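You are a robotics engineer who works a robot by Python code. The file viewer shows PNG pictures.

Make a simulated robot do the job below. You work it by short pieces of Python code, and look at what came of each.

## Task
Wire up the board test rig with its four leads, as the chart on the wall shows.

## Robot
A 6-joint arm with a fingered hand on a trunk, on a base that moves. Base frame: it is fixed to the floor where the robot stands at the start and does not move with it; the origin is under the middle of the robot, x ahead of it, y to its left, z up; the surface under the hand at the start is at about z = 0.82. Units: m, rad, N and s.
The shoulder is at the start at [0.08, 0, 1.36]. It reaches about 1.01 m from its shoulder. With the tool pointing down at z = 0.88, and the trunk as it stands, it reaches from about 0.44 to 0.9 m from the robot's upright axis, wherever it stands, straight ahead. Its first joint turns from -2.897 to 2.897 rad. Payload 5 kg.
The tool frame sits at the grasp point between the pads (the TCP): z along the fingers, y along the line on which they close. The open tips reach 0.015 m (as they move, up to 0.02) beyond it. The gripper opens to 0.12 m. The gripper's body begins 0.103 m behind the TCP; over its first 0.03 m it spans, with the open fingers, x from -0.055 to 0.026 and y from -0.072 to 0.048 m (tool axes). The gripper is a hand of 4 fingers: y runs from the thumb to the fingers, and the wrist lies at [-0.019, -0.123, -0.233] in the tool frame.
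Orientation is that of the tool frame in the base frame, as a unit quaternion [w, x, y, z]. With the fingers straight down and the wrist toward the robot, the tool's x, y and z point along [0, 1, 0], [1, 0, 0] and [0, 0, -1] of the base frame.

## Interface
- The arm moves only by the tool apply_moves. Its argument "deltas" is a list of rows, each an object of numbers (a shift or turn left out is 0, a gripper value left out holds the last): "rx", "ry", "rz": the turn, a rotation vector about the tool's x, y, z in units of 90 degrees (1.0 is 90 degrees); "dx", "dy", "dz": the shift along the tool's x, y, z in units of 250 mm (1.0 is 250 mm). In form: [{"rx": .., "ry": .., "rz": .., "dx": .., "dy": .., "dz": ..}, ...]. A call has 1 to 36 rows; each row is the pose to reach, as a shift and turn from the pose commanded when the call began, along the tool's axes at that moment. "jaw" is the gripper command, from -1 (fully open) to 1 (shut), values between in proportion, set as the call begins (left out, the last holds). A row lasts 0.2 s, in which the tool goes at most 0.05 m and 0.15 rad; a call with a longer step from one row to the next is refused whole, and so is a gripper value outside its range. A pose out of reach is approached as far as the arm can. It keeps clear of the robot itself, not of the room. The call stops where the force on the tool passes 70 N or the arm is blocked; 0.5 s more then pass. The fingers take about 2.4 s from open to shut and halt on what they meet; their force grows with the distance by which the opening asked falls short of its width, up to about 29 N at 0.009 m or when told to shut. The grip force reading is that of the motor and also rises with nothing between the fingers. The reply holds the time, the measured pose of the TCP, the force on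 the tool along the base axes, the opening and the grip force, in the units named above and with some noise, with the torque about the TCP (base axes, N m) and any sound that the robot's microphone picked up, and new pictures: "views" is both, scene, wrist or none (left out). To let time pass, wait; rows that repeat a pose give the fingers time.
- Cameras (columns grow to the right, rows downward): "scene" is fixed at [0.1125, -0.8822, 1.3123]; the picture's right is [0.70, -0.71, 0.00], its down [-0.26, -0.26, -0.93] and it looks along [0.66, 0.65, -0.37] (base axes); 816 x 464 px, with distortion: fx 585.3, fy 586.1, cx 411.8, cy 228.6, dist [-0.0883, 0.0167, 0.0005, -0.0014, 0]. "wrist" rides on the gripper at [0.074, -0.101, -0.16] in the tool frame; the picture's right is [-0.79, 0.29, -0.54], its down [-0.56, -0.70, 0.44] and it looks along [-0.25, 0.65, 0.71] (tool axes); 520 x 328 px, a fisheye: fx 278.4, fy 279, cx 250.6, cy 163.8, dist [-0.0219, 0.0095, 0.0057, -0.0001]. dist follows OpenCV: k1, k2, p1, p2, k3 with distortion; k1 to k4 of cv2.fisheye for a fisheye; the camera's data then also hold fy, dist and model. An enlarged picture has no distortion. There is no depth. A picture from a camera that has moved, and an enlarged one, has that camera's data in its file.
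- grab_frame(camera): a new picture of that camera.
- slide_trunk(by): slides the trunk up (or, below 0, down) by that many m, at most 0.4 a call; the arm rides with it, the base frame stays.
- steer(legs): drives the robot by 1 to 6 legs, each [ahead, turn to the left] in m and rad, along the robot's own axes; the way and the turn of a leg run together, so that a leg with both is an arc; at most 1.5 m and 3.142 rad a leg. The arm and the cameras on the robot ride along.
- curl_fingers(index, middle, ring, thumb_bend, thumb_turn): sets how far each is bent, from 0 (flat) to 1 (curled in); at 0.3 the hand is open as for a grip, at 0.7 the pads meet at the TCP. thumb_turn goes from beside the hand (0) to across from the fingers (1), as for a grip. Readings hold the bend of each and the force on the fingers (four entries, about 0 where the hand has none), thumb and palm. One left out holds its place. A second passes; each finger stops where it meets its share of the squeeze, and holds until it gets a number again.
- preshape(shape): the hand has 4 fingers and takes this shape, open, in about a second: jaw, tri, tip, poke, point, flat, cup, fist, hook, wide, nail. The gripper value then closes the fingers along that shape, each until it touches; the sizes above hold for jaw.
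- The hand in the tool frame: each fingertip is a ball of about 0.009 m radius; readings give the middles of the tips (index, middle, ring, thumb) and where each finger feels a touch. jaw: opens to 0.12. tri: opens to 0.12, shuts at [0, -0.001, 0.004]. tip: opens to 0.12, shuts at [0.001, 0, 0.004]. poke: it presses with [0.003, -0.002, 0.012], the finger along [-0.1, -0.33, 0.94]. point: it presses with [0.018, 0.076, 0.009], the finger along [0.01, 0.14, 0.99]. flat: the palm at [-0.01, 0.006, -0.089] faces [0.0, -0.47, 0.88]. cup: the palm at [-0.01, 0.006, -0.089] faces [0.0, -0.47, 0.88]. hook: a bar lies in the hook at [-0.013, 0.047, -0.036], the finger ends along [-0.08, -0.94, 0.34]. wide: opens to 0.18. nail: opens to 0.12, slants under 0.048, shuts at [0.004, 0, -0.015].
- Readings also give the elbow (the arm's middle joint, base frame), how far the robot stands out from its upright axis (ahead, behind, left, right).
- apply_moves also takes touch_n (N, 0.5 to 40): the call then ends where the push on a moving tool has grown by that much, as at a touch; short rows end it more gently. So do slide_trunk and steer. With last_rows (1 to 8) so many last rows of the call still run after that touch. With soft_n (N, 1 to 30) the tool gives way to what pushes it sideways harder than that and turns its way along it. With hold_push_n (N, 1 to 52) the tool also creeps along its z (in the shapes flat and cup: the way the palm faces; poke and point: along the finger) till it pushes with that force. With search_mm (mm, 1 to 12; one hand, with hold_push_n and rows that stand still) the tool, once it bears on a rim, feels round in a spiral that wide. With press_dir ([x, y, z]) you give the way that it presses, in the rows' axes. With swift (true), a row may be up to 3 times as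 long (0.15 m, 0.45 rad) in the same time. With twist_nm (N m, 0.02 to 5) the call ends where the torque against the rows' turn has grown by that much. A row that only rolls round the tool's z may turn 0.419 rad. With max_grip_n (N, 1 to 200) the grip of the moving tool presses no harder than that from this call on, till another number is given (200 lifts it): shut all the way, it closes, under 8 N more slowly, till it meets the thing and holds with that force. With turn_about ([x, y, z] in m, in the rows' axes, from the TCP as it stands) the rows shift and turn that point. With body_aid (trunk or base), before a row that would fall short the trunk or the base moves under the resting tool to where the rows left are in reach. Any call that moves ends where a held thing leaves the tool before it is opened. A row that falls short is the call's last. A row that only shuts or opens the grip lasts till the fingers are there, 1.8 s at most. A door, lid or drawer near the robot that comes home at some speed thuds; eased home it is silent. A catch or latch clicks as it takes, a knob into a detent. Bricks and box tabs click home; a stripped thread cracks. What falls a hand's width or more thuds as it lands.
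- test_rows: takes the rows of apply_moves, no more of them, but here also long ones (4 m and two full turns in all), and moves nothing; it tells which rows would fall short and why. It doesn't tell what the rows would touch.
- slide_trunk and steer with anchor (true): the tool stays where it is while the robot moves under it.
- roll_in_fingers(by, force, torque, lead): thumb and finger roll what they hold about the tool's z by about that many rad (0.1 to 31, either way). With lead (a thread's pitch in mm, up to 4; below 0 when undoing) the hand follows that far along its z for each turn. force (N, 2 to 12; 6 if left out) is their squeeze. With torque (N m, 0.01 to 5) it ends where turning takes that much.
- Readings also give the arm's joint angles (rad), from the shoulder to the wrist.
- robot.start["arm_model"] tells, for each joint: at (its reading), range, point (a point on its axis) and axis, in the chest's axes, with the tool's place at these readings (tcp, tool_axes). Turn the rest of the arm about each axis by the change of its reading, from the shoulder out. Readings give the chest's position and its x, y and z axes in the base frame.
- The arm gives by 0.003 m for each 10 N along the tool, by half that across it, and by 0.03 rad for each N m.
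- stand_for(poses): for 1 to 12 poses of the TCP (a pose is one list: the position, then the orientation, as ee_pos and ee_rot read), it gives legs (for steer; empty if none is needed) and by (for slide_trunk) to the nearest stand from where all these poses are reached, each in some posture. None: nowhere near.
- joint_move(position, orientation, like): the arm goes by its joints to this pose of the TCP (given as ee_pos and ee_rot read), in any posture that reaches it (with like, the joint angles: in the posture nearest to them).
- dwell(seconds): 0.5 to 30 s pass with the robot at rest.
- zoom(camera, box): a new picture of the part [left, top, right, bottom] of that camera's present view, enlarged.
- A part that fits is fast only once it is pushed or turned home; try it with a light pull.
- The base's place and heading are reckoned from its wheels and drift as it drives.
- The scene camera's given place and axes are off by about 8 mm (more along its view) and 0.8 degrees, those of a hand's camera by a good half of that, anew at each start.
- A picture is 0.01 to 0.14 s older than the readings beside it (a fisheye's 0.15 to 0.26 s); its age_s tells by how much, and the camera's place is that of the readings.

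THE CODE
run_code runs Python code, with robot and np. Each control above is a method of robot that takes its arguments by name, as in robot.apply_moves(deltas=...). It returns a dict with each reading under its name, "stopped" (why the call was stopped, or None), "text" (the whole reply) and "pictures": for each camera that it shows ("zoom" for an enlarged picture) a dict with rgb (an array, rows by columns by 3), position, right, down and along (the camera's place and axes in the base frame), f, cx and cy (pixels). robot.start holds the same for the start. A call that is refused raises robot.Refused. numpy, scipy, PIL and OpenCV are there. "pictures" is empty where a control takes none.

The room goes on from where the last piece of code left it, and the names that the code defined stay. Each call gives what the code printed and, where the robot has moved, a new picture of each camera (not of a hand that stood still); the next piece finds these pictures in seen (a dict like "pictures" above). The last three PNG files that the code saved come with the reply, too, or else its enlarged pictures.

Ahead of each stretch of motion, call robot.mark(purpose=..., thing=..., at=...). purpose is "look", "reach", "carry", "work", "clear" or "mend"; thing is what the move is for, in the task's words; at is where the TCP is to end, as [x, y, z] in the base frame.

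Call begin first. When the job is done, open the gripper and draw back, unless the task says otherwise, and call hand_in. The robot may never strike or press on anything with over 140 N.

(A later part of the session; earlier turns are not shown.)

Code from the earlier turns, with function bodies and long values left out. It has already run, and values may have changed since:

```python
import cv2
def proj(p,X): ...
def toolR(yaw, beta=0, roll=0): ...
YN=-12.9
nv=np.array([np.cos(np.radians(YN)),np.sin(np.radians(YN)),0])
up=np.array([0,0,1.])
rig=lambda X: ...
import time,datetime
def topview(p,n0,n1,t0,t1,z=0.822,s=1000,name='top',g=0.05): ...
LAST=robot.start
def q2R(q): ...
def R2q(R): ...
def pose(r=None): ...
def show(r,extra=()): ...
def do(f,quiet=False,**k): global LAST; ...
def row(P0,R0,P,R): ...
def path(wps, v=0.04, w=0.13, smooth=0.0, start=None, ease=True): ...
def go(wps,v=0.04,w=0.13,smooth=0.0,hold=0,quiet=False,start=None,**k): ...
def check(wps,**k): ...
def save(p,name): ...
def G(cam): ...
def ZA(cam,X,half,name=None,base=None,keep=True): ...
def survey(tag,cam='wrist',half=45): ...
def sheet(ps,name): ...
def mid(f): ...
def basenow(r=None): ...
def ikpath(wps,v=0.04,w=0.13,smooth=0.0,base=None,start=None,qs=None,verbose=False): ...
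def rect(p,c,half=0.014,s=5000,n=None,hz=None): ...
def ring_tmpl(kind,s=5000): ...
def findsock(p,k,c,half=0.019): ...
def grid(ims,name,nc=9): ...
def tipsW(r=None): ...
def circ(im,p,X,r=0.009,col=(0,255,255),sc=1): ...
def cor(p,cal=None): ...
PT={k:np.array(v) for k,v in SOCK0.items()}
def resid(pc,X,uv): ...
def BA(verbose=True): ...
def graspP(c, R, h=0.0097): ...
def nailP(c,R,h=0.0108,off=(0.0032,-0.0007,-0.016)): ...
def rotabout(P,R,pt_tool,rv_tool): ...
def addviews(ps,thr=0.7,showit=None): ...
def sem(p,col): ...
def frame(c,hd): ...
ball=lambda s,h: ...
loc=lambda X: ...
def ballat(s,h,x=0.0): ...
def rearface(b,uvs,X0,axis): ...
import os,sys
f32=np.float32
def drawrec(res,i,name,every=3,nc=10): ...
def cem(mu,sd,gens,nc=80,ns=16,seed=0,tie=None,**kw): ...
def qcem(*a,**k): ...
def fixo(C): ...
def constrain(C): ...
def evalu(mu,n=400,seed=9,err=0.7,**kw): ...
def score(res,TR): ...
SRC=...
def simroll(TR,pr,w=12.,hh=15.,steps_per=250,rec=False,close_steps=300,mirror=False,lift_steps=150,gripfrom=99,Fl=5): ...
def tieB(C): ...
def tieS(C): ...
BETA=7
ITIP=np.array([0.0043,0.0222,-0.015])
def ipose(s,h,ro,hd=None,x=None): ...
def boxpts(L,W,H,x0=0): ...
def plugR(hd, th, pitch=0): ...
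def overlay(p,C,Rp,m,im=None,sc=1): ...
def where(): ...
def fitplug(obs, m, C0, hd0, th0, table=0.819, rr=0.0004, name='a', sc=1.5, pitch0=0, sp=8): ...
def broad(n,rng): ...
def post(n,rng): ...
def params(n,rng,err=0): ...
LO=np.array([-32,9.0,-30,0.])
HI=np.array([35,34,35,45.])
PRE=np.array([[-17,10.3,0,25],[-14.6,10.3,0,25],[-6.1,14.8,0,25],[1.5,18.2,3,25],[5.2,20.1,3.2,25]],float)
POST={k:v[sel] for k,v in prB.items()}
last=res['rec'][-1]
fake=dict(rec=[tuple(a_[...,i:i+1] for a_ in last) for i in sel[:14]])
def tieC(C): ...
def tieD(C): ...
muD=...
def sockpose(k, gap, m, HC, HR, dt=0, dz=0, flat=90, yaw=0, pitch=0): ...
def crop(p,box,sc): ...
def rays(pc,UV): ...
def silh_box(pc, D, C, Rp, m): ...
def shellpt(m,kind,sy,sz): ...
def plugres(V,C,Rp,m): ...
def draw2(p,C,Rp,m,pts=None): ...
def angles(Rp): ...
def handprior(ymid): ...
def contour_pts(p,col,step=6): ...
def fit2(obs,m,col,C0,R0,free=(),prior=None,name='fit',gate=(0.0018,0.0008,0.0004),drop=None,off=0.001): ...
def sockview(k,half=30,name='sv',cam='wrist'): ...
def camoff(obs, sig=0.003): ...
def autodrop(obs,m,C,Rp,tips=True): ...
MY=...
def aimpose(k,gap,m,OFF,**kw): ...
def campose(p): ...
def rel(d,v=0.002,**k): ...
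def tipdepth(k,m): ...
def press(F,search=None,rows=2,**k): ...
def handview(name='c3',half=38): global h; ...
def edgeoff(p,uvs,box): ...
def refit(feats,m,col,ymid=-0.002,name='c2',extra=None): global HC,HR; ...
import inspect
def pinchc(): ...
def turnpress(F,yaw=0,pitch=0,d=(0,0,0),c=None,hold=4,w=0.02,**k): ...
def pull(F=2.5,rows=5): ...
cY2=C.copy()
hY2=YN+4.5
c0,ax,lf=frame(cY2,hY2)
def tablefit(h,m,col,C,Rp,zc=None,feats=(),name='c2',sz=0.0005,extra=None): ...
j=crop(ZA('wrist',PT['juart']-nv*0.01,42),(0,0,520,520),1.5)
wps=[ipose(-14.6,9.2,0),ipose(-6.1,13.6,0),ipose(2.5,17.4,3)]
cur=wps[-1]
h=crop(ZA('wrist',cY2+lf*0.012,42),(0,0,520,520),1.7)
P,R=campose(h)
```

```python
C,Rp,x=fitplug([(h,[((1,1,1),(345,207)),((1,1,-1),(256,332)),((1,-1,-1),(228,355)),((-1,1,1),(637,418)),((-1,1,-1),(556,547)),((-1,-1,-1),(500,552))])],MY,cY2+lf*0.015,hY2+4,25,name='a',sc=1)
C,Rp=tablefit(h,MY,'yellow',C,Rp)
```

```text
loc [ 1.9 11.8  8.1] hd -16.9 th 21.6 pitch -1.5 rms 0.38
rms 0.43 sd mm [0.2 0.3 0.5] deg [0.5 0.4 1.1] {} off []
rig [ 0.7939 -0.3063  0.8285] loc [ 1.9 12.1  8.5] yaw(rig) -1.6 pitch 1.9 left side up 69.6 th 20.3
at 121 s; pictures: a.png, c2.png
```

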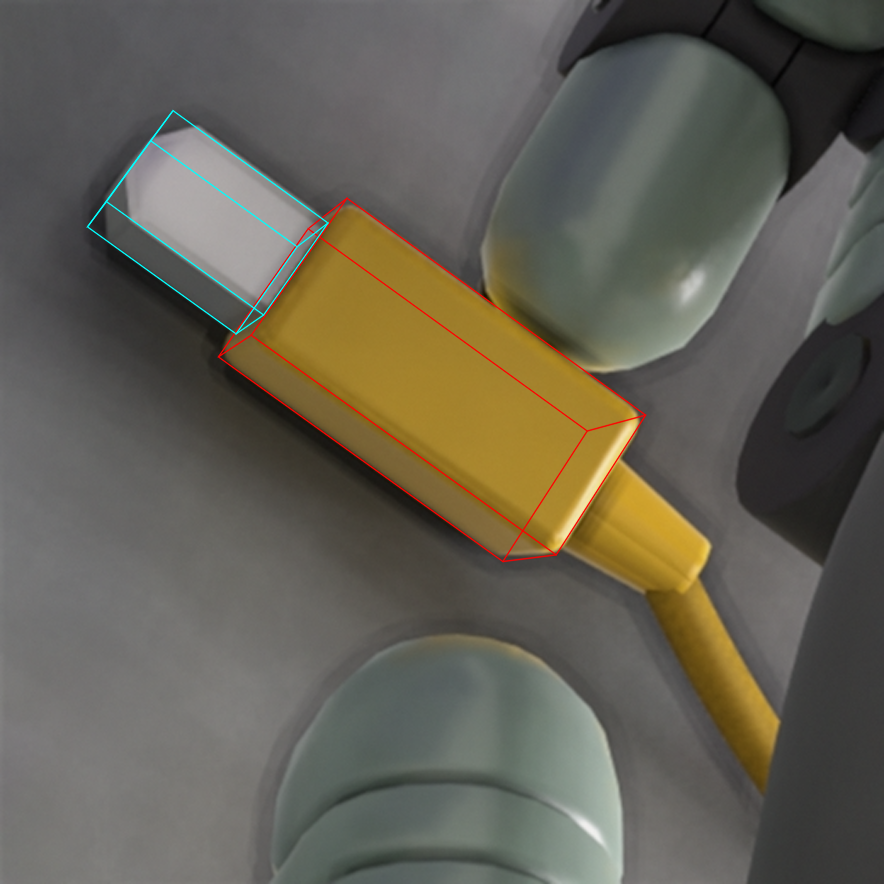

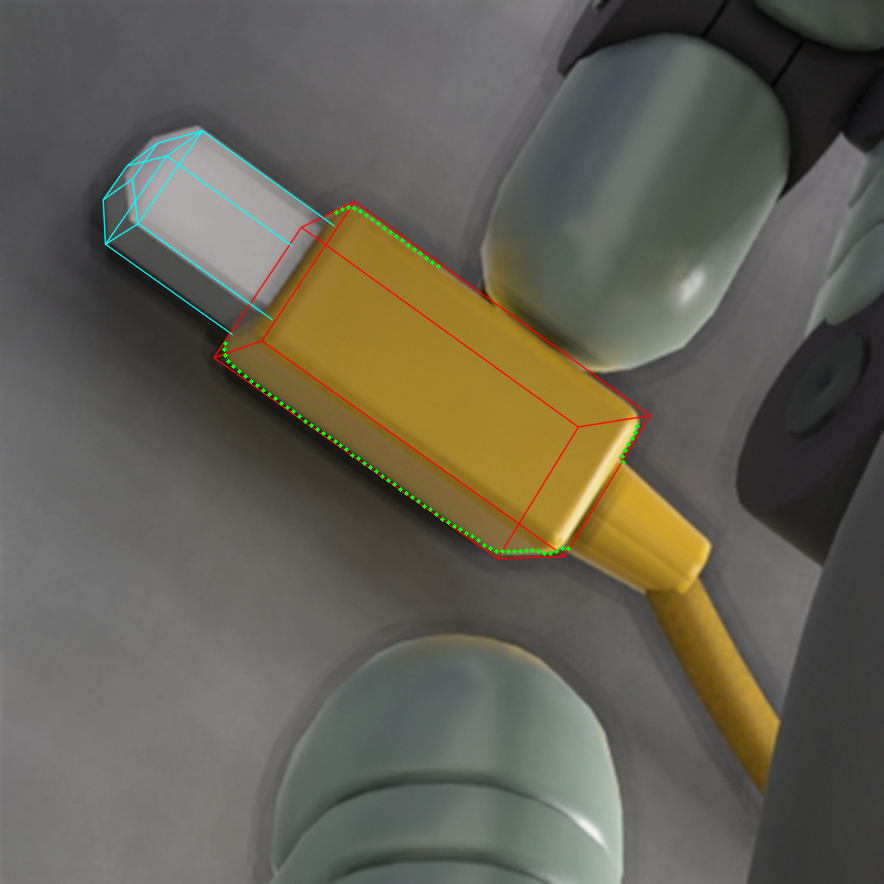

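```python
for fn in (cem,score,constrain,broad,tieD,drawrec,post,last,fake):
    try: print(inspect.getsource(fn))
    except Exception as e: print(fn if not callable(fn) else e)
print(LO,HI);print({k:(np.percentile(v,[10,50,90]).round(2)) for k,v in POST.items()},len(POST['mp']));print(PRE);print(muD.round(1));print(os.cpu_count());print(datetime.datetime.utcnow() if hasattr(datetime,'datetime') else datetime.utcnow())
```

```text
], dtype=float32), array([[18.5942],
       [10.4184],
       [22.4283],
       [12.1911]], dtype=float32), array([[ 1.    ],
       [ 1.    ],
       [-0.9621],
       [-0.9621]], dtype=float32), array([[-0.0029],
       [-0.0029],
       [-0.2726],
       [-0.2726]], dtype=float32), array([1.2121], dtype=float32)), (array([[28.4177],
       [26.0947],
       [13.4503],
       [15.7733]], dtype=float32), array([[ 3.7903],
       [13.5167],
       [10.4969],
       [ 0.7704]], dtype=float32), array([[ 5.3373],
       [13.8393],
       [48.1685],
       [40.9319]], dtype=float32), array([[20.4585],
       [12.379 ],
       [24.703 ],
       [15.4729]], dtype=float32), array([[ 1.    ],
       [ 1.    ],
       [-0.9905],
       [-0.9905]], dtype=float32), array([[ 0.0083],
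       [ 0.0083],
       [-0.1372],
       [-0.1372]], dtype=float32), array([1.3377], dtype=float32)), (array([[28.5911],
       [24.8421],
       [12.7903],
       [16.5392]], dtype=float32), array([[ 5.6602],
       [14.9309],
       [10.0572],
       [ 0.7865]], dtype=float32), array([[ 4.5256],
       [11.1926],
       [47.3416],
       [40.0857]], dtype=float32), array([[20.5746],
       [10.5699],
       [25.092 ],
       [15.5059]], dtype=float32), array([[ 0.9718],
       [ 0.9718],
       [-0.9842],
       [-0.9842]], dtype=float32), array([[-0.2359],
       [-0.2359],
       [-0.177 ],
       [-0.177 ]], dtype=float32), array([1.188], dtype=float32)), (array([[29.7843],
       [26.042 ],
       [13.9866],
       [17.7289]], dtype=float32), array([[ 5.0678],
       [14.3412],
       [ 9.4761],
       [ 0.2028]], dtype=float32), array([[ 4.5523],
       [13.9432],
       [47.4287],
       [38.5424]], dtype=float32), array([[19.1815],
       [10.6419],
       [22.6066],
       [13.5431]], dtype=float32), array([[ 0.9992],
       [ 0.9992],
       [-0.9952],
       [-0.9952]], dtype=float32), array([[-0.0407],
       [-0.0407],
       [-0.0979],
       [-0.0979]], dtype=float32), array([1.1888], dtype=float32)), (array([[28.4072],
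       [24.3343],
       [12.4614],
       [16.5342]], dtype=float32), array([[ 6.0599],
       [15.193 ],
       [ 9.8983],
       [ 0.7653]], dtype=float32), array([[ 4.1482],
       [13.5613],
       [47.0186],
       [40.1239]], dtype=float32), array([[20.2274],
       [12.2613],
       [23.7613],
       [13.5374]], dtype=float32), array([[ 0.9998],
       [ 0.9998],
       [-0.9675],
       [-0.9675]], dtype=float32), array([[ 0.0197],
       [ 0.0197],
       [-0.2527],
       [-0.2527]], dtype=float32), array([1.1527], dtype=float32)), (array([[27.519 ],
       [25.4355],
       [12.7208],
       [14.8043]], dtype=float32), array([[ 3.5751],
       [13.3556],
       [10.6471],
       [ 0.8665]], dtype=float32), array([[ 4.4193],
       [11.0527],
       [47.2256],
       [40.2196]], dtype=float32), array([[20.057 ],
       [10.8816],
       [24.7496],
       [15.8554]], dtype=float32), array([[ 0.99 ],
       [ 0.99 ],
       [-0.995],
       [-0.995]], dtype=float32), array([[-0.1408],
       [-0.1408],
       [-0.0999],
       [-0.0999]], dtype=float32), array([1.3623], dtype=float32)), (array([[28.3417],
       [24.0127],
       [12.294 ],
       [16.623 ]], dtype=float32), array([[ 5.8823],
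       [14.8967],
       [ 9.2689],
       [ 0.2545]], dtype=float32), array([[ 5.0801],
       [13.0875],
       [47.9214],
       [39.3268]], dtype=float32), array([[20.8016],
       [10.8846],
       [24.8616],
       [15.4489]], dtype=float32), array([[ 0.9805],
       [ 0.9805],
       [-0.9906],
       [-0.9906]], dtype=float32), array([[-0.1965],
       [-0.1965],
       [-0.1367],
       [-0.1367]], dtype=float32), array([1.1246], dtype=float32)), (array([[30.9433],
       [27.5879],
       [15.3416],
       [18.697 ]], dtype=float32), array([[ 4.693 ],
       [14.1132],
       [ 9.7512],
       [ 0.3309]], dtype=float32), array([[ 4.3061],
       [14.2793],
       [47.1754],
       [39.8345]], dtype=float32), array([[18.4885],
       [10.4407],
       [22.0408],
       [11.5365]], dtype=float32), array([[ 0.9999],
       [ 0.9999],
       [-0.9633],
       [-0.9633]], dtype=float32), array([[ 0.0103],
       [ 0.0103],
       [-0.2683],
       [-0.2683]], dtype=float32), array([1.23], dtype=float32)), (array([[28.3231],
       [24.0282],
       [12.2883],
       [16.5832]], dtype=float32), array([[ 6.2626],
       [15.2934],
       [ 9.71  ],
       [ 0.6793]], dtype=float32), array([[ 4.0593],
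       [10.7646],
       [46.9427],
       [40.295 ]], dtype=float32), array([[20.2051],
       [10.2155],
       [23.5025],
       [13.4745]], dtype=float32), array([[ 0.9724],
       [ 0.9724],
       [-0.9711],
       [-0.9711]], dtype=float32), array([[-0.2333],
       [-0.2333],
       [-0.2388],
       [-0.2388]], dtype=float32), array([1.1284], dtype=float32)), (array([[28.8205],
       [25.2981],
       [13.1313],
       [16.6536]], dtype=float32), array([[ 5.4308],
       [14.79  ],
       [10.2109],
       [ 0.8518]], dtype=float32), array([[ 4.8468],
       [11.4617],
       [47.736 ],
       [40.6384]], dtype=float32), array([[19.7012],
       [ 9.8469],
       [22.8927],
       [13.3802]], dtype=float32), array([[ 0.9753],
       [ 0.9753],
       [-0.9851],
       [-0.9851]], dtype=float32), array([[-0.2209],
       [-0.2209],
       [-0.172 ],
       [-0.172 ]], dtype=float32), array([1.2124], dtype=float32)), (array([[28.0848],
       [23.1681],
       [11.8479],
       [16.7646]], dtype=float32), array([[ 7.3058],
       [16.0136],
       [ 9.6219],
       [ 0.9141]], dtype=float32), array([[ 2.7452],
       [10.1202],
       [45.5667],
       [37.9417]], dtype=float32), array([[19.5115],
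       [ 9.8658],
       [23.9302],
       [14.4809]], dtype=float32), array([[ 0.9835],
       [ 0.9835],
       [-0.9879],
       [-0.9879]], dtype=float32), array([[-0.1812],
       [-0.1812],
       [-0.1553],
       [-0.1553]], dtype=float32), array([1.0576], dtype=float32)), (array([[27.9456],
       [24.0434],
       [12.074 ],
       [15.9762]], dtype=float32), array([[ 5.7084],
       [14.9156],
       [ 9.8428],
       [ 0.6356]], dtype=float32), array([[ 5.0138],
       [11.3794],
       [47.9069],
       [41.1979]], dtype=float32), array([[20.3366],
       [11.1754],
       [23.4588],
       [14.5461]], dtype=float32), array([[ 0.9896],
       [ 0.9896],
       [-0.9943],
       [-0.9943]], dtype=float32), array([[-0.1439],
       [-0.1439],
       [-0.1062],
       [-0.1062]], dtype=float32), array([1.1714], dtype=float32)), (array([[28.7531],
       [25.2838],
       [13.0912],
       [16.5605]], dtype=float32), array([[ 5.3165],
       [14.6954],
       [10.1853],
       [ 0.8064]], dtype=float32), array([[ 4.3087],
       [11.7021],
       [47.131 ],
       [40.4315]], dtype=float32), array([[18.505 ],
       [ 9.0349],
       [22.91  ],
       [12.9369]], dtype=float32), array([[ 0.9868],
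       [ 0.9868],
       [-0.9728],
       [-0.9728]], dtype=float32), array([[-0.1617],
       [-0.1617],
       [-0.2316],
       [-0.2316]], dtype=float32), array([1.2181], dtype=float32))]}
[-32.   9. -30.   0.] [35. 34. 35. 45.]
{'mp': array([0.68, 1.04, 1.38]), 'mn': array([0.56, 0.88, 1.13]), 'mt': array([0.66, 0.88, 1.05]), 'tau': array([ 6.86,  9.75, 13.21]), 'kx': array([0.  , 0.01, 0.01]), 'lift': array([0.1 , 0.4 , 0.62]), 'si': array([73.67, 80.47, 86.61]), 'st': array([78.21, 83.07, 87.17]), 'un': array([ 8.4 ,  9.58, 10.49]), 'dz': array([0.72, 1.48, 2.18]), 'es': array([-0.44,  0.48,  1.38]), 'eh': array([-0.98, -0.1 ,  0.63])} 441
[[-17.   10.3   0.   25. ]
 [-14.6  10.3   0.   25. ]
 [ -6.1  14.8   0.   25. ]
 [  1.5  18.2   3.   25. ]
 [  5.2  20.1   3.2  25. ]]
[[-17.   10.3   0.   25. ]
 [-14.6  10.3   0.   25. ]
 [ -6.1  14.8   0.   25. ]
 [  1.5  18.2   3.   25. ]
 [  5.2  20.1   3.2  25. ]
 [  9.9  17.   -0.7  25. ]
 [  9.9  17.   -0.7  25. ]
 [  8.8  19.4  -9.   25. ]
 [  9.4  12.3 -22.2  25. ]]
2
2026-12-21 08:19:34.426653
at 121 s; pictures: none, as the robot has not moved
```

```python
import shutil;print(shutil.which('gcc'),shutil.which('cc'),shutil.which('clang'))
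try:
    import numba;print('numba')
except Exception as e: print(e)
```

```text
None None None
No module named 'numba'
at 121 s; pictures: none, as the robot has not moved
```

```python
SRC2=SRC.replace("-pr['tau']*th/1.571","-pr['tau']*th/1.571-pr['tau0']").replace("def simroll(TR,pr,w=12.,hh=15.,","def simroll(TR,pr,w=11.7,hh=14.8,")
exec(SRC2)
POST0={k:v.copy() for k,v in POST.items()}
rng=np.random.default_rng(5);N=6000
i=rng.integers(0,441,N);pr={k:v[i].copy() for k,v in POST0.items()}
pr['tau0']=rng.uniform(0,5.5,N).astype(f32);pr['es']=rng.normal(0,0.7,N).astype(f32);pr['eh']=rng.normal(0,0.7,N).astype(f32)
pr['mt']=(pr['mt']*rng.uniform(0.7,1.05,N)).astype(f32);pr['kx']=rng.uniform(0,0.012,N).astype(f32)
PRE2=np.array([[-18,9.8,0,26],[-15.3,10.2,0,26],[-7.2,14.6,0,26],[1.0,18.4,3,26]])
t0=time.time();res=simroll(np.repeat(PRE2[None],N,0),pr,close_steps=0,lift_steps=0);print(time.time()-t0)
print(np.histogram(res['th'],bins=np.arange(-10,100,10))[0])
sel=(abs(res['th']-21)<5)&(abs(res['x']-11.8)<1.2);print(sel.sum())
print({k:(np.percentile(v[sel],[10,50,90]).round(2)) for k,v in pr.items()})
for lo in range(0,70,10):
    m_=(res['th']>lo)&(res['th']<lo+10);print(lo,np.percentile(res['x'][m_],[10,50,90]).round(1) if m_.any() else '',{k:round(float(np.median(v[m_])),2) for k,v in pr.items()})
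```

```text
4.652069091796875
[   5 2368 1588  891  514  368  165   81   16    4]
45
{'mp': array([0.7 , 0.94, 1.25]), 'mn': array([0.53, 0.86, 1.11]), 'mt': array([0.56, 0.7 , 0.89]), 'tau': array([ 7.15,  9.78, 13.52]), 'kx': array([0.  , 0.01, 0.01]), 'lift': array([0.1 , 0.32, 0.57]), 'si': array([72.69, 73.72, 76.4 ]), 'st': array([79.87, 85.09, 86.57]), 'un': array([8.05, 8.22, 8.71]), 'dz': array([0.52, 1.17, 1.89]), 'es': array([-1.33, -0.9 , -0.41]), 'eh': array([-0.75,  0.07,  0.8 ]), 'tau0': array([1.3 , 2.62, 4.77])}
0 [13.9 15.3 16.8] {'mp': 1.04, 'mn': 0.9, 'mt': 0.71, 'tau': 9.73, 'kx': 0.01, 'lift': 0.36, 'si': 80.48, 'st': 83.04, 'un': 9.73, 'dz': 1.5, 'es': -0.02, 'eh': -0.05, 'tau0': 4.22}
10 [13.3 14.7 16.4] {'mp': 1.05, 'mn': 0.87, 'mt': 0.74, 'tau': 9.94, 'kx': 0.01, 'lift': 0.41, 'si': 78.13, 'st': 83.47, 'un': 9.2, 'dz': 1.45, 'es': 0.03, 'eh': -0.12, 'tau0': 2.66}
20 [13.8 15.4 17.1] {'mp': 1.04, 'mn': 0.87, 'mt': 0.77, 'tau': 9.91, 'kx': 0.01, 'lift': 0.39, 'si': 81.05, 'st': 83.26, 'un': 9.59, 'dz': 1.5, 'es': -0.02, 'eh': 0.04, 'tau0': 1.44}
30 [14.3 15.7 17.4] {'mp': 1.07, 'mn': 0.81, 'mt': 0.81, 'tau': 9.72, 'kx': 0.01, 'lift': 0.42, 'si': 82.24, 'st': 82.79, 'un': 9.6, 'dz': 1.45, 'es': -0.03, 'eh': 0.24, 'tau0': 1.06}
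40 [14.8 16.3 17.9] {'mp': 1.11, 'mn': 0.84, 'mt': 0.84, 'tau': 9.59, 'kx': 0.01, 'lift': 0.44, 'si': 82.31, 'st': 83.01, 'un': 9.48, 'dz': 1.45, 'es': 0.01, 'eh': 0.29, 'tau0': 0.63}
50 [15.1 16.6 18.3] {'mp': 0.97, 'mn': 0.89, 'mt': 0.89, 'tau': 9.56, 'kx': 0.01, 'lift': 0.42, 'si': 81.78, 'st': 83.24, 'un': 9.33, 'dz': 1.41, 'es': 0.04, 'eh': 0.37, 'tau0': 0.47}
60 [15.6 17.2 18.5] {'mp': 1.02, 'mn': 0.93, 'mt': 0.92, 'tau': 9.34, 'kx': 0.01, 'lift': 0.39, 'si': 82.9, 'st': 83.29, 'un': 9.48, 'dz': 1.45, 'es': -0.03, 'eh': 0.62, 'tau0': 0.37}
at 121 s; pictures: none, as the robot has not moved
```

```python
h=crop(ZA('wrist',cY2+lf*0.010,36),(0,0,520,520),1.7)
C2,Rp2=tablefit(h,MY,'yellow',C,Rp,sz=0.01)
P,R=campose(h);print('index by camera pose',(loc(P+R@ITIP)*1000).round(1),LAST['fingertips'],LAST['bend'])
im=h['rgb'].copy();pc=cor(h)
for f_ in np.array(LAST['fingertips'])[[0,3]]:
    X=P+R@f_;u,v=proj(pc,X);cv2.circle(im,(int(u),int(v)),int(0.009*pc['f']/np.linalg.norm(X-pc['position'])),(255,0,0),1);print((loc(X)*1000).round(1))
save(dict(rgb=im),'c3')
s=ZA('scene',cY2+lf*0.010,24);save(s,'s')
```

```text
rms 0.33 sd mm [0.4 0.5 0.9] deg [0.6 0.3 1. ] {} off []
rig [ 0.7941 -0.3059  0.8292] loc [ 2.1 12.5  9.2] yaw(rig) -1.9 pitch 1.3 left side up 69.4 th 20.6
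index by camera pose [-2.9  1.  18.1] [[0.0041, 0.0219, -0.0145], [-0.0105, -0.0041, -0.056], [-0.0333, -0.0081, -0.0652], [0.0017, -0.0223, -0.0173]] [0.72, 0.93, 0.95, 0.48, 1.0]
[-3.1  1.3 17.6]
[-5.8 45.3 22.3]
at 121 s; pictures: c2.png, c3.png, s.png
```

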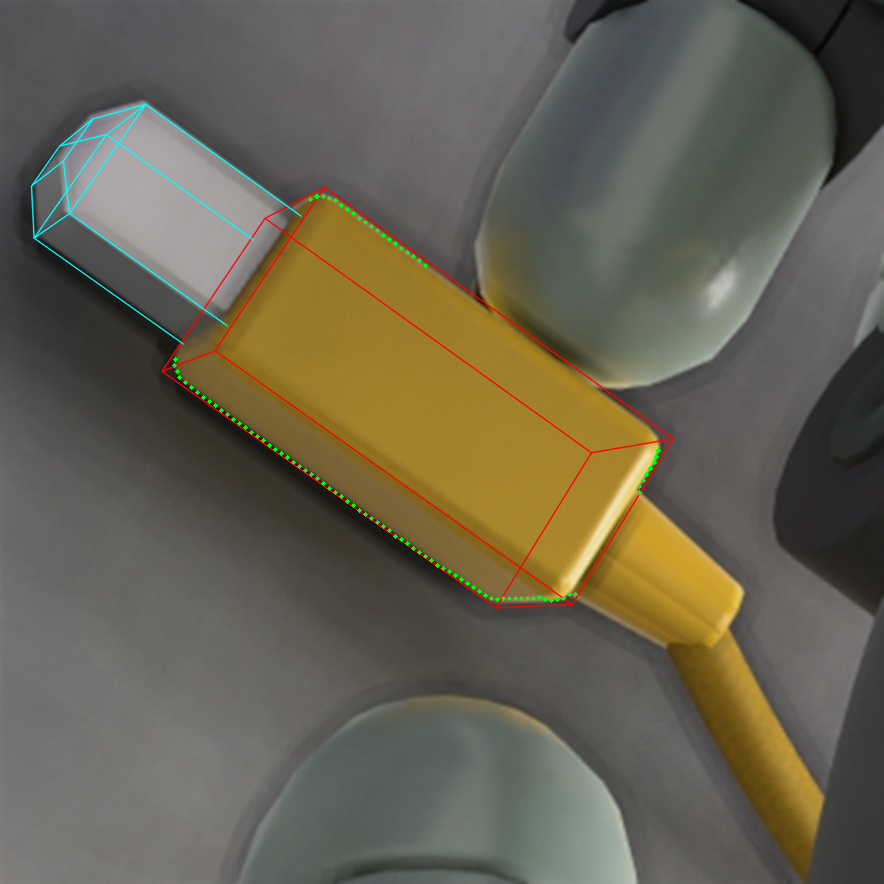

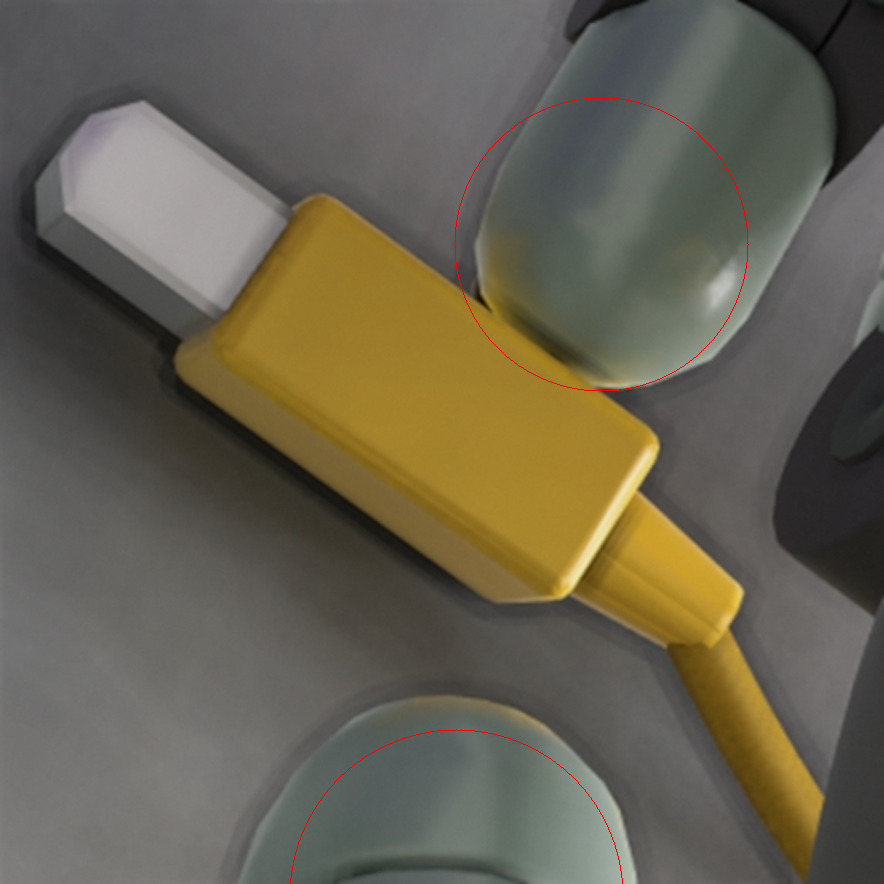

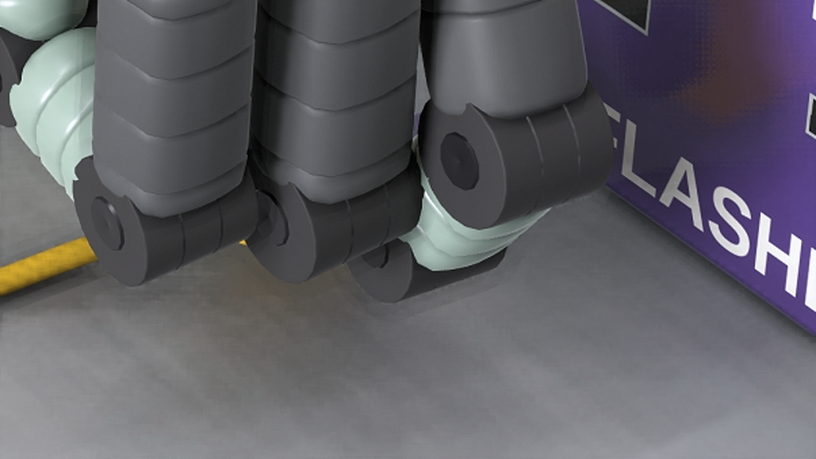

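```python
TTIP=np.array([0.0017,-0.0223,-0.0173])
def tpose(s,h,ro,hd=None,x=-0.0035):
    # mirror of ipose: thumb ball s mm to the right of the plug axis; h as for the index
    hd=np.degrees(np.arctan2(ax[1],ax[0])) if hd is None else hd
    R=toolR(hd,BETA,-ro);return (c0+ax*x-lf*s/1000+up*(h+2.4)/1000-R@TTIP,R)
Pc,Rc=campose(h);dP=cur[0]-Pc;print('bookkeeping minus camera pose',loc(c0+dP)*1000)
cN=c0+ax*0.0015+lf*0.0095;hN=YN+0.5
c0,ax,lf=frame(cN,hN)
cur=(cur[0]-dP*[1,1,0],cur[1])
robot.mark(purpose='mend',thing='other plug of the yellow lead (turn it flat)',at=[float(x) for x in tpose(-19,9.3,0)[0]])
wps=[tpose(-28,13.5,-1.5),tpose(-19,9.3,0)]
go(wps,v=0.003,w=0.03,start=cur);cur=wps[-1];where()
h=crop(ZA('wrist',cN+up*0.006,40),(0,0,520,520),1.7)
C,Rp=tablefit(h,MY,'yellow',c0+up*0.0066,plugR(hN,0))
P,R=campose(h);print('thumb by camera pose',(loc(P+R@TTIP)*1000).round(1))
```

```text
bookkeeping minus camera pose [ 0.4428  1.5911 -0.6374]
t 122.7 stop None rig [ 0.7901 -0.3104  0.8166] F(rig) [ 0.9  0.  -0.3] M [-0.02, -0.01, 0.01] open 0.0262 grip 0.2 q [0.525, 0.946, 0.0, 0.733, -0.59, -1.381, 1.326]
   > joints allow a turn about the tool's z of: [0.175, -2.094]
index x,s,h [ -1.1 -23.6  12. ] ff [0.1, 0.0, 0.1, 0.1, 0.0, 0.1]
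rms 0.54 sd mm [0.4 0.4 0.7] deg [1.3 1.8 2.6] {} off []
rig [ 0.795  -0.3106  0.8269] loc [ 1.3 -1.6  6.9] yaw(rig) -0.8 pitch 2.6 left side up 87.1 th -1.2
thumb by camera pose [-2.6 19.3 12.4]
at 123 s; pictures: scene, wrist, c2.png
```

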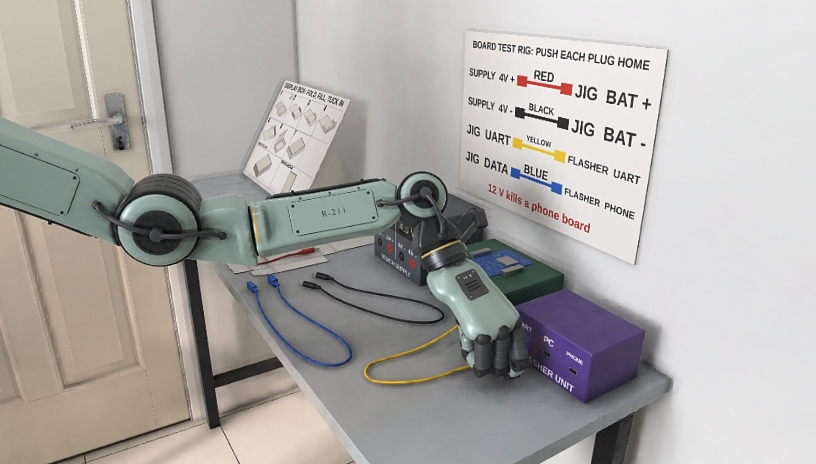

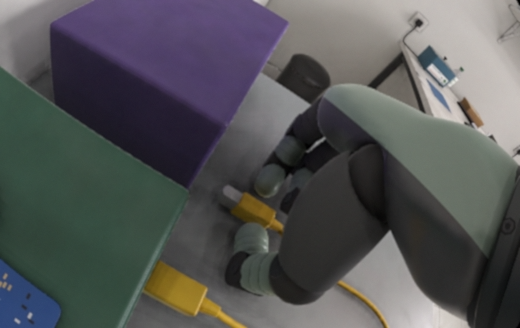

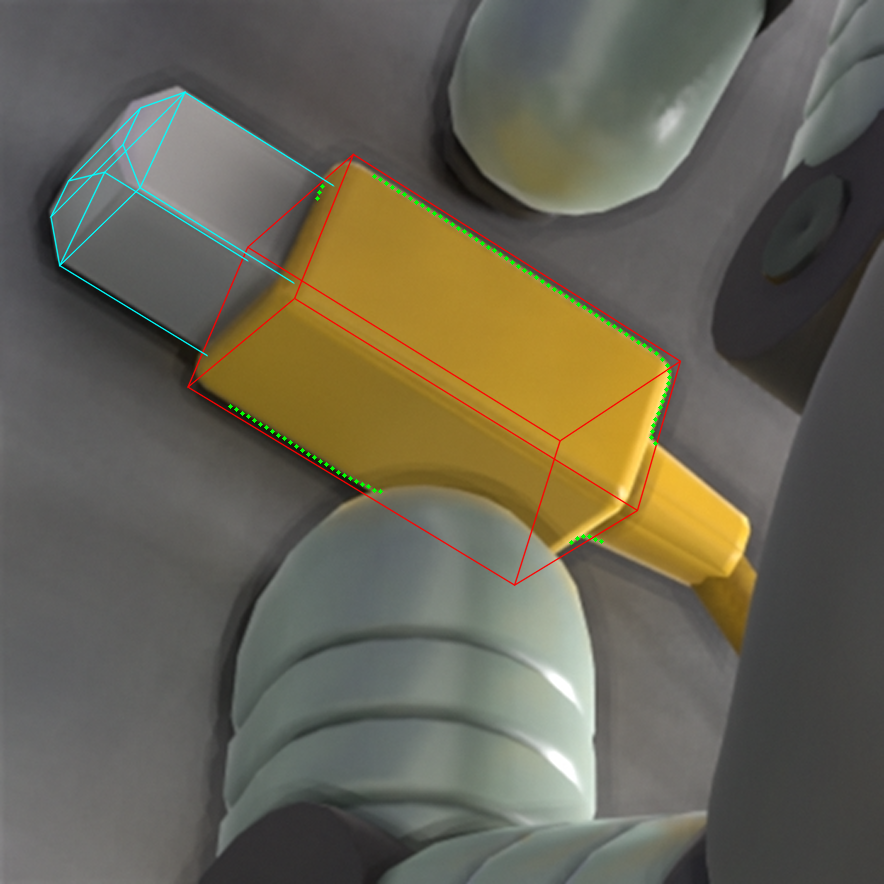

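```python
Pc,Rc=campose(h);dP=cur[0]-Pc;cur=(cur[0]-dP*[1,1,0],cur[1])
cN=c0+ax*0.002-lf*0.0016;hN=YN-0.3
c0,ax,lf=frame(cN,hN)
robot.mark(purpose='work',thing='other plug of the yellow lead (turn it flat)',at=[float(x) for x in tpose(14,8,0.8)[0]])
wps=[tpose(-16,9.2,0),tpose(-7.6,13.6,0),tpose(1.0,17.4,3)]
go(wps,v=0.0018,w=0.02,start=cur);cur=wps[-1];where()
h=crop(ZA('wrist',cN-lf*0.014+up*0.008,40),(0,0,520,520),1.7);save(h,'c3')
P,R=campose(h);print('thumb by camera pose',(loc(P+R@TTIP)*1000).round(1))
```

```text
t 126.0 stop None rig [ 0.7921 -0.3334  0.8246] F(rig) [-0.3  0.4  0.1] M [0.0, 0.02, 0.0] open 0.0262 grip 0.0 q [0.539, 0.977, 0.0, 0.681, -0.637, -1.351, 1.347]
   > joints allow a turn about the tool's z of: [0.175, -2.094]
index x,s,h [ -1.1 -44.2  21.1] ff [0.0, 0.1, 0.0, 0.0, 0.0, 0.0]
thumb by camera pose [-3.2  0.9 20.5]
at 126 s; pictures: scene, wrist, c3.png
```

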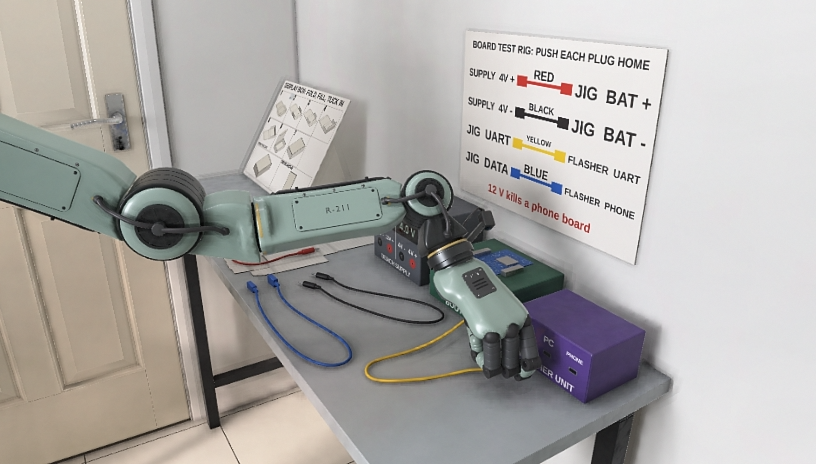

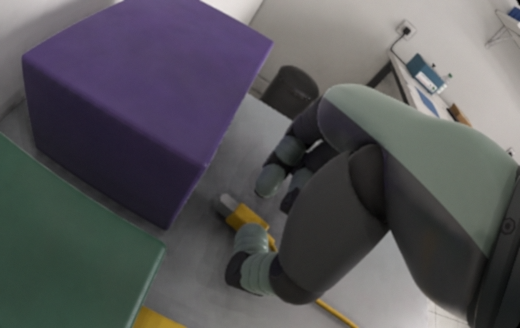

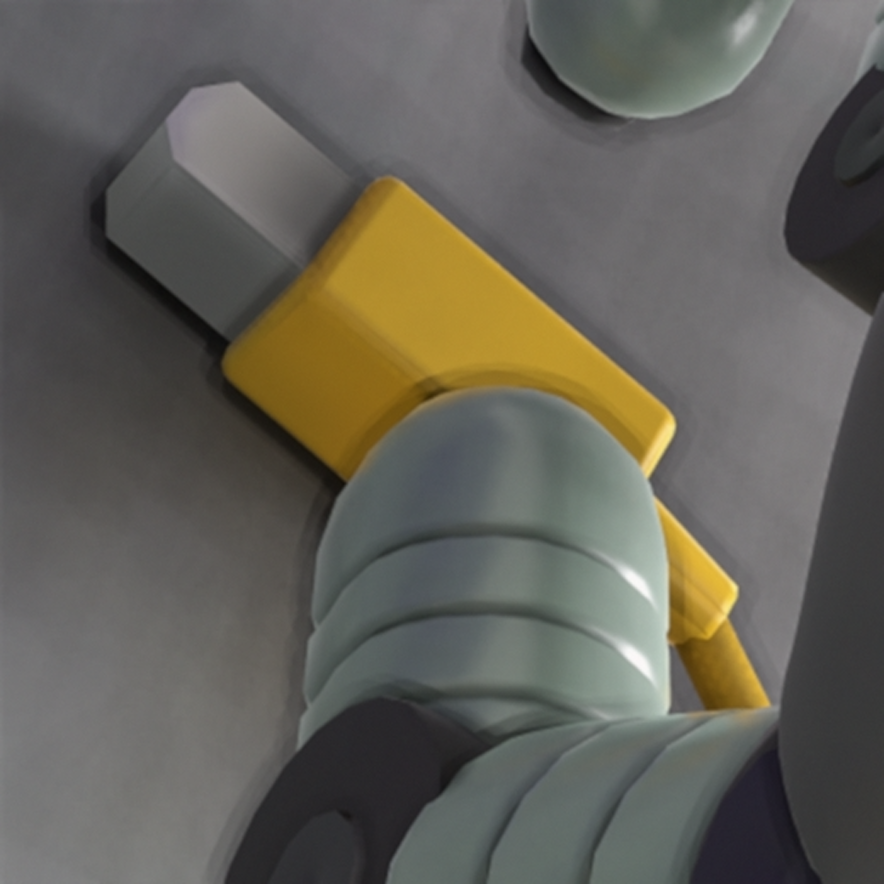

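```python
C,Rp,x=fitplug([(h,[((1,1,1),(387,178)),((1,1,-1),(318,288)),((1,-1,-1),(224,365)),((-1,1,1),(675,423))])],MY,cN-lf*0.014+up*0.007,hN-5,-10,name='a',sc=1)
C,Rp=tablefit(h,MY,'yellow',C,Rp)
```

```text
loc [ -1.  -16.2   6.4] hd -26.2 th 0.0 pitch 2.2 rms 0.59
rms 0.20 sd mm [0.3 0.3 0.5] deg [1.4 1.5 1.7] {} off []
rig [ 0.7948 -0.3265  0.8267] loc [ -0.9 -15.9   6.7] yaw(rig) -14.2 pitch 0.5 left side up 86.4 th -3.5
at 126 s; pictures: a.png, c2.png
```

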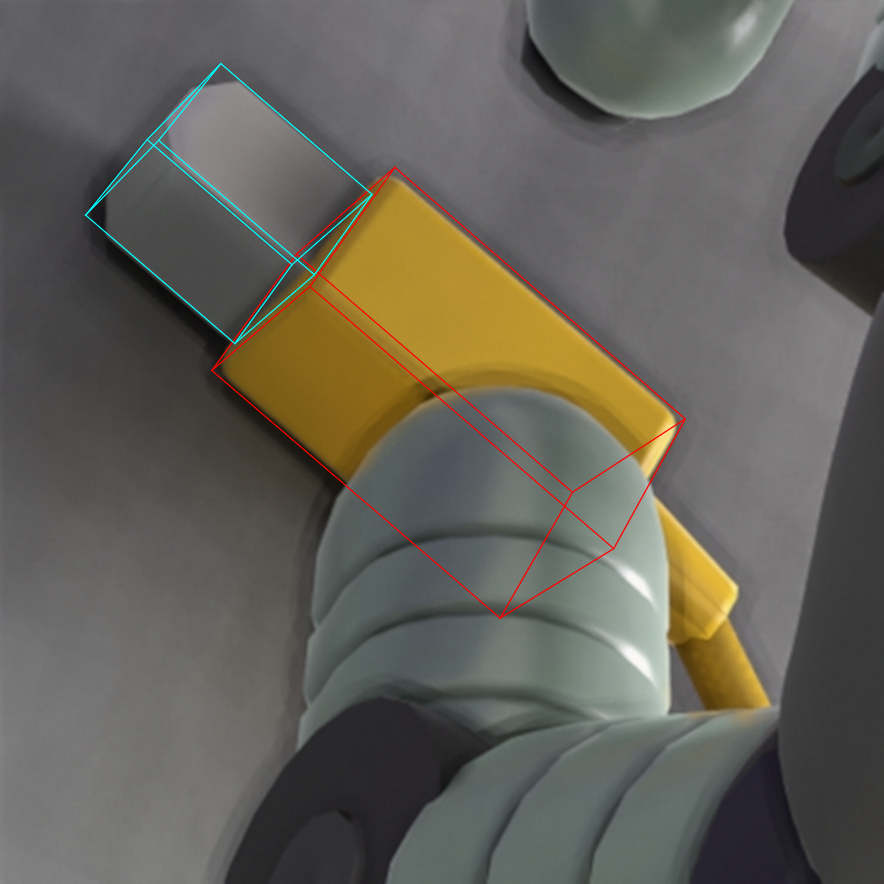

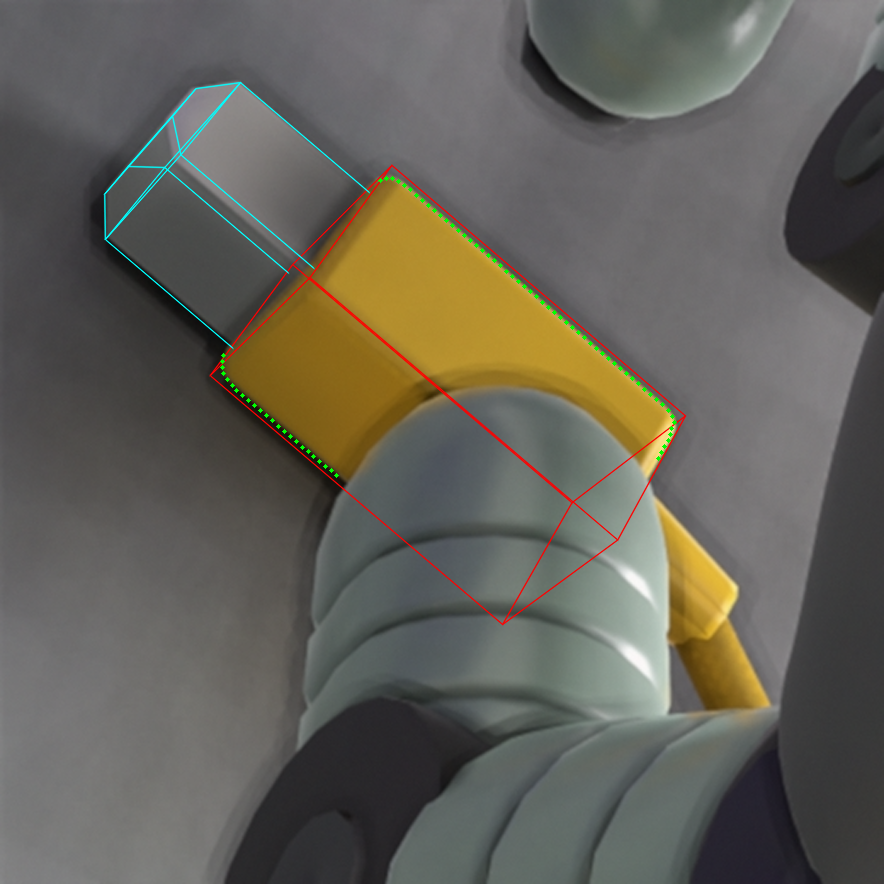

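```python
SRC3='''
def sim3(TR,pr,w=11.6,hh=14.7,steps_per=400,rec=False,close_steps=700,lift_steps=300,Fg=24,mirror=False):
    # TR: N,K,4 = puller ball x (toward the side the top goes), height over table, roll (catcher down +), opening. unit force 0.25 N
    N,K,_=TR.shape;TR=TR.astype(f32);pr={k:v.astype(f32) for k,v in pr.items()}
    z=np.zeros(N,f32);x=z.copy();y=z+f32(hh/2-0.03);th=z.copy();vx=z.copy();vy=z.copy();om=z.copy()
    rr=f32(0.9);a=f32(w/2)-rr;b=f32(hh/2)-rr;I=f32((w*w+hh*hh)/12*2);k=f32(16);kt=f32(12);dt=f32(0.12);cd=f32(1.2)
    CX=np.array([a,-a,-a,a],f32)[:,None];CY=np.array([b,b,-b,-b],f32)[:,None]
    A,B=('t','i') if mirror else ('i','t');dz=-pr['dz'] if mirror else pr['dz']
    rad=np.stack([pr['r'+A],z+0.5,pr['r'+B],z+0.5]);sg=np.array([1,1,-1,-1],f32)[:,None]
    ox=np.stack([z,-pr['a'+A]+0.35,z,pr['a'+B]-0.35]);oy=np.stack([z,-pr['b'+A]+0.4,dz,dz-pr['b'+B]+0.4])
    sl=np.radians(np.stack([pr['s'+A]]*2+[pr['s'+B]]*2));ux0=sg*np.sin(sl);uy0=np.cos(sl)
    LEN=np.array([23,12,18,12] if mirror else [18,12,23,12],f32)[:,None];RB=np.array([11.5,.5,9.5,.5] if mirror else [9.5,.5,11.5,.5],f32)[:,None]
    m4=np.stack([pr['mp'],pr['mn'],pr['mp'],pr['mn']]);mu=np.vstack([m4,m4,np.stack([pr['mt']]*4)])
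    ft=np.zeros((12,N),f32);fn=ft.copy();prev=None;R_=[];cl=z.copy();yo=z.copy();xo=z.copy();peak=z.copy();tabmax=z.copy()
    n1=(K-1)*steps_per;tot=n1+close_steps+lift_steps;side=np.array([0,0,1,1],f32)[:,None];th1=z
    for it in range(tot):
        if it<n1:
            j=it//steps_per;u=f32((it%steps_per+1)/steps_per);T=TR[:,j]*(1-u)+TR[:,j+1]*u;xi,yi,ro,o=T.T;ro=np.radians(ro);cr,sr=np.cos(ro),np.sin(ro);D0=o+18;th1=th
        else:
            sq=np.minimum(fn[[0,1,4,5]].sum(0),fn[[2,3,6,7]].sum(0));cl=np.minimum(cl+np.where(sq<Fg,f32(0.025),f32(-0.004)),D0-16)
        lx=ox-side*D0+cl*(side-pr['sh']);lift=f32(max(0,it-n1-close_steps)*0.04)
        px=xi+pr['es']+xo+lx*cr-oy*sr;py=yi+pr['eh']+yo+lift+lx*sr+oy*cr;ux=ux0*cr-uy0*sr;uy=ux0*sr+uy0*cr
        tab=(np.maximum(rad-py,0).sum(0)+np.maximum(RB-(py+LEN*uy),0).sum(0))*30
        if prev is None: prev=(px,py,ro)
        fvx=(px-prev[0])/dt;fvy=(py-prev[1])/dt;fom=(ro-prev[2])/dt;prev=(px,py,ro)
        c,s=np.cos(th),np.sin(th);cx=x+CX*c+CY*s;cy=y-CX*s+CY*c
        qx=((px-x)*c-(py-y)*s).clip(-a,a);qy=((px-x)*s+(py-y)*c).clip(-b,b);Qx=x+qx*c+qy*s;Qy=y-qx*s+qy*c
        ex=cx[None]-px[:,None];ey=cy[None]-py[:,None];t0_=ex*ux[:,None]+ey*uy[:,None];tt=np.minimum(t0_,LEN[:,:,None]);ex=ex-tt*ux[:,None];ey=ey-tt*uy[:,None]
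        e2=np.where(t0_>0.05,ex*ex+ey*ey,f32(1e4));i_=e2.argmin(1)[:,None];tk=lambda A:np.take_along_axis(A,i_,1)[:,0];i0=i_[:,0]
        d1=np.sqrt((Qx-px)**2+(Qy-py)**2)+f32(1e-5);d2=np.sqrt(tk(e2))+f32(1e-5)
        nx=np.vstack([(Qx-px)/d1,tk(ex)/d2,0*cx]);ny=np.vstack([(Qy-py)/d1,tk(ey)/d2,0*cx+1]);pen=np.vstack([rad+rr-d1,rad+rr-d2,rr-cy])
        X=np.vstack([Qx,np.take_along_axis(cx,i0,0),cx])-nx*rr;Y=np.vstack([Qy,np.take_along_axis(cy,i0,0),cy])-ny*rr;rx=X-x;ry=Y-y
        rvx=vx+om*ry;rvy=vy-om*rx
        for q in (0,4):
            rvx[q:q+4]-=fvx-fom*(Y[q:q+4]-py);rvy[q:q+4]-=fvy+fom*(X[q:q+4]-px)
        vn=rvx*nx+rvy*ny;vt=-rvx*ny+rvy*nx
        fn=np.where(pen>0,np.maximum(k*pen*(1+0.5*pen)-cd*vn,0),0).astype(f32);lim=mu*fn
        ft=(ft-kt*vt*dt).clip(-lim,lim);f2=(ft-0.6*vt).clip(-lim,lim);Fx=fn*nx-f2*ny;Fy=fn*ny+f2*nx
        vx+=dt*(Fx.sum(0)-pr['kx']*x-0.4*vx);vy+=dt*(Fy.sum(0)-pr['g']-0.4*vy)
        om+=dt*((Fx*ry-Fy*rx).sum(0)-pr['g']*(pr['tau']*th/1.571+pr['tau0'])-0.4*I*om)/I
        x+=dt*vx;y+=dt*vy;th=th+dt*om
        yo+=f32(0.004)*(-Fy[:8].sum(0)+tab-pr['kz']*yo);xo+=f32(0.004)*(-Fx[:8].sum(0)-14*xo)
        if it<n1: peak=np.maximum(peak,fn[:8].sum(0));tabmax=np.maximum(tabmax,tab)
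        if rec and it%100==0: R_.append((cx.copy(),cy.copy(),px.copy(),py.copy(),ux.copy(),uy.copy(),th.copy(),rad,LEN))
    hy=-(x-px[0])*sr+(y-py[0])*cr
    return dict(th=np.degrees(th),th1=np.degrees(th1),phi=np.degrees(th+ro),x=x,y=y,hy=hy,peak=peak,tab=tabmax,rec=R_,held=(cy.min(0)>3)&(fn[[0,1,4,5]].sum(0)>4)&(fn[[2,3,6,7]].sum(0)>4))
'''
exec(SRC3)
def par3(n,rng,e=1.0):
    U=lambda a,b:rng.uniform(a,b,n)
    return dict(mp=U(0.8,1.4),mn=U(0.3,1.0),mt=U(0.3,0.8),tau=U(5,18),tau0=U(-3,3),kx=U(0,0.004),g=U(0.35,0.6),kz=U(4,10),
      ri=U(7.8,8.6),rt=U(9,9.6),ai=U(4.5,7.5),bi=U(8.0,8.8),at=U(7,8.5),bt=U(9.5,10.2),si=U(68,82),st=U(77,87),dz=U(1.3,2.6),sh=U(0.1,0.5),es=rng.normal(0,1.1*e,n),eh=rng.normal(0,0.5*e,n))
def draw3(res,ii,name,every=3):
    ims=[]
    for i in ii:
      for cx,cy,px,py,ux,uy,th,rad,LEN in res['rec'][::every]:
        im=np.full((120,200,3),255,np.uint8);T=lambda s,h:(int(115+s*2.6),int(112-h*2.6));cv2.line(im,(0,112),(200,112),(0,0,0))
        for j in range(4): cv2.line(im,T(px[j,i],py[j,i]),T(px[j,i]+LEN[j,0]*ux[j,i],py[j,i]+LEN[j,0]*uy[j,i]),(130,170,140) if j%2==0 else (0,0,0),max(2,int(rad[j,i]*5.2)))
        pl=np.array([T(cx[j,i],cy[j,i]) for j in range(4)]);cv2.fillPoly(im,[pl],(240,190,0));cv2.polylines(im,[pl],True,(240,190,0),4)
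        cv2.putText(im,'%.0f'%np.degrees(th[i]),(2,12),0,0.45,(0,0,0));ims.append(im)
    grid(ims,name,len(res['rec'][::every]))
T0=np.array([[4,26,14,20],[4,22.5,14,20],[9,22.5,14,20],[14,21.5,14,20],[19,18.5,12,20],[22,15,8,20]],float)
pr=par3(300,np.random.default_rng(1));t0=time.time();res=sim3(np.repeat(T0[None],300,0),pr,rec=True);print(time.time()-t0)
print(np.histogram(res['th1'],bins=[-100,10,20,30,40,50,60,70,80,100,200])[0],np.histogram(res['phi'][res['held']],bins=[-100,10,20,30,40,50,60,70,80,100,200])[0],res['held'].mean())
draw3(res,range(6),'a',3)
```

```text
4.520223379135132
[120   7  18   8   1   1  12  65  68   0] [112   5   1  16   7   2   3  29  89   1] 0.8833333333333333
at 126 s; pictures: a.png
```

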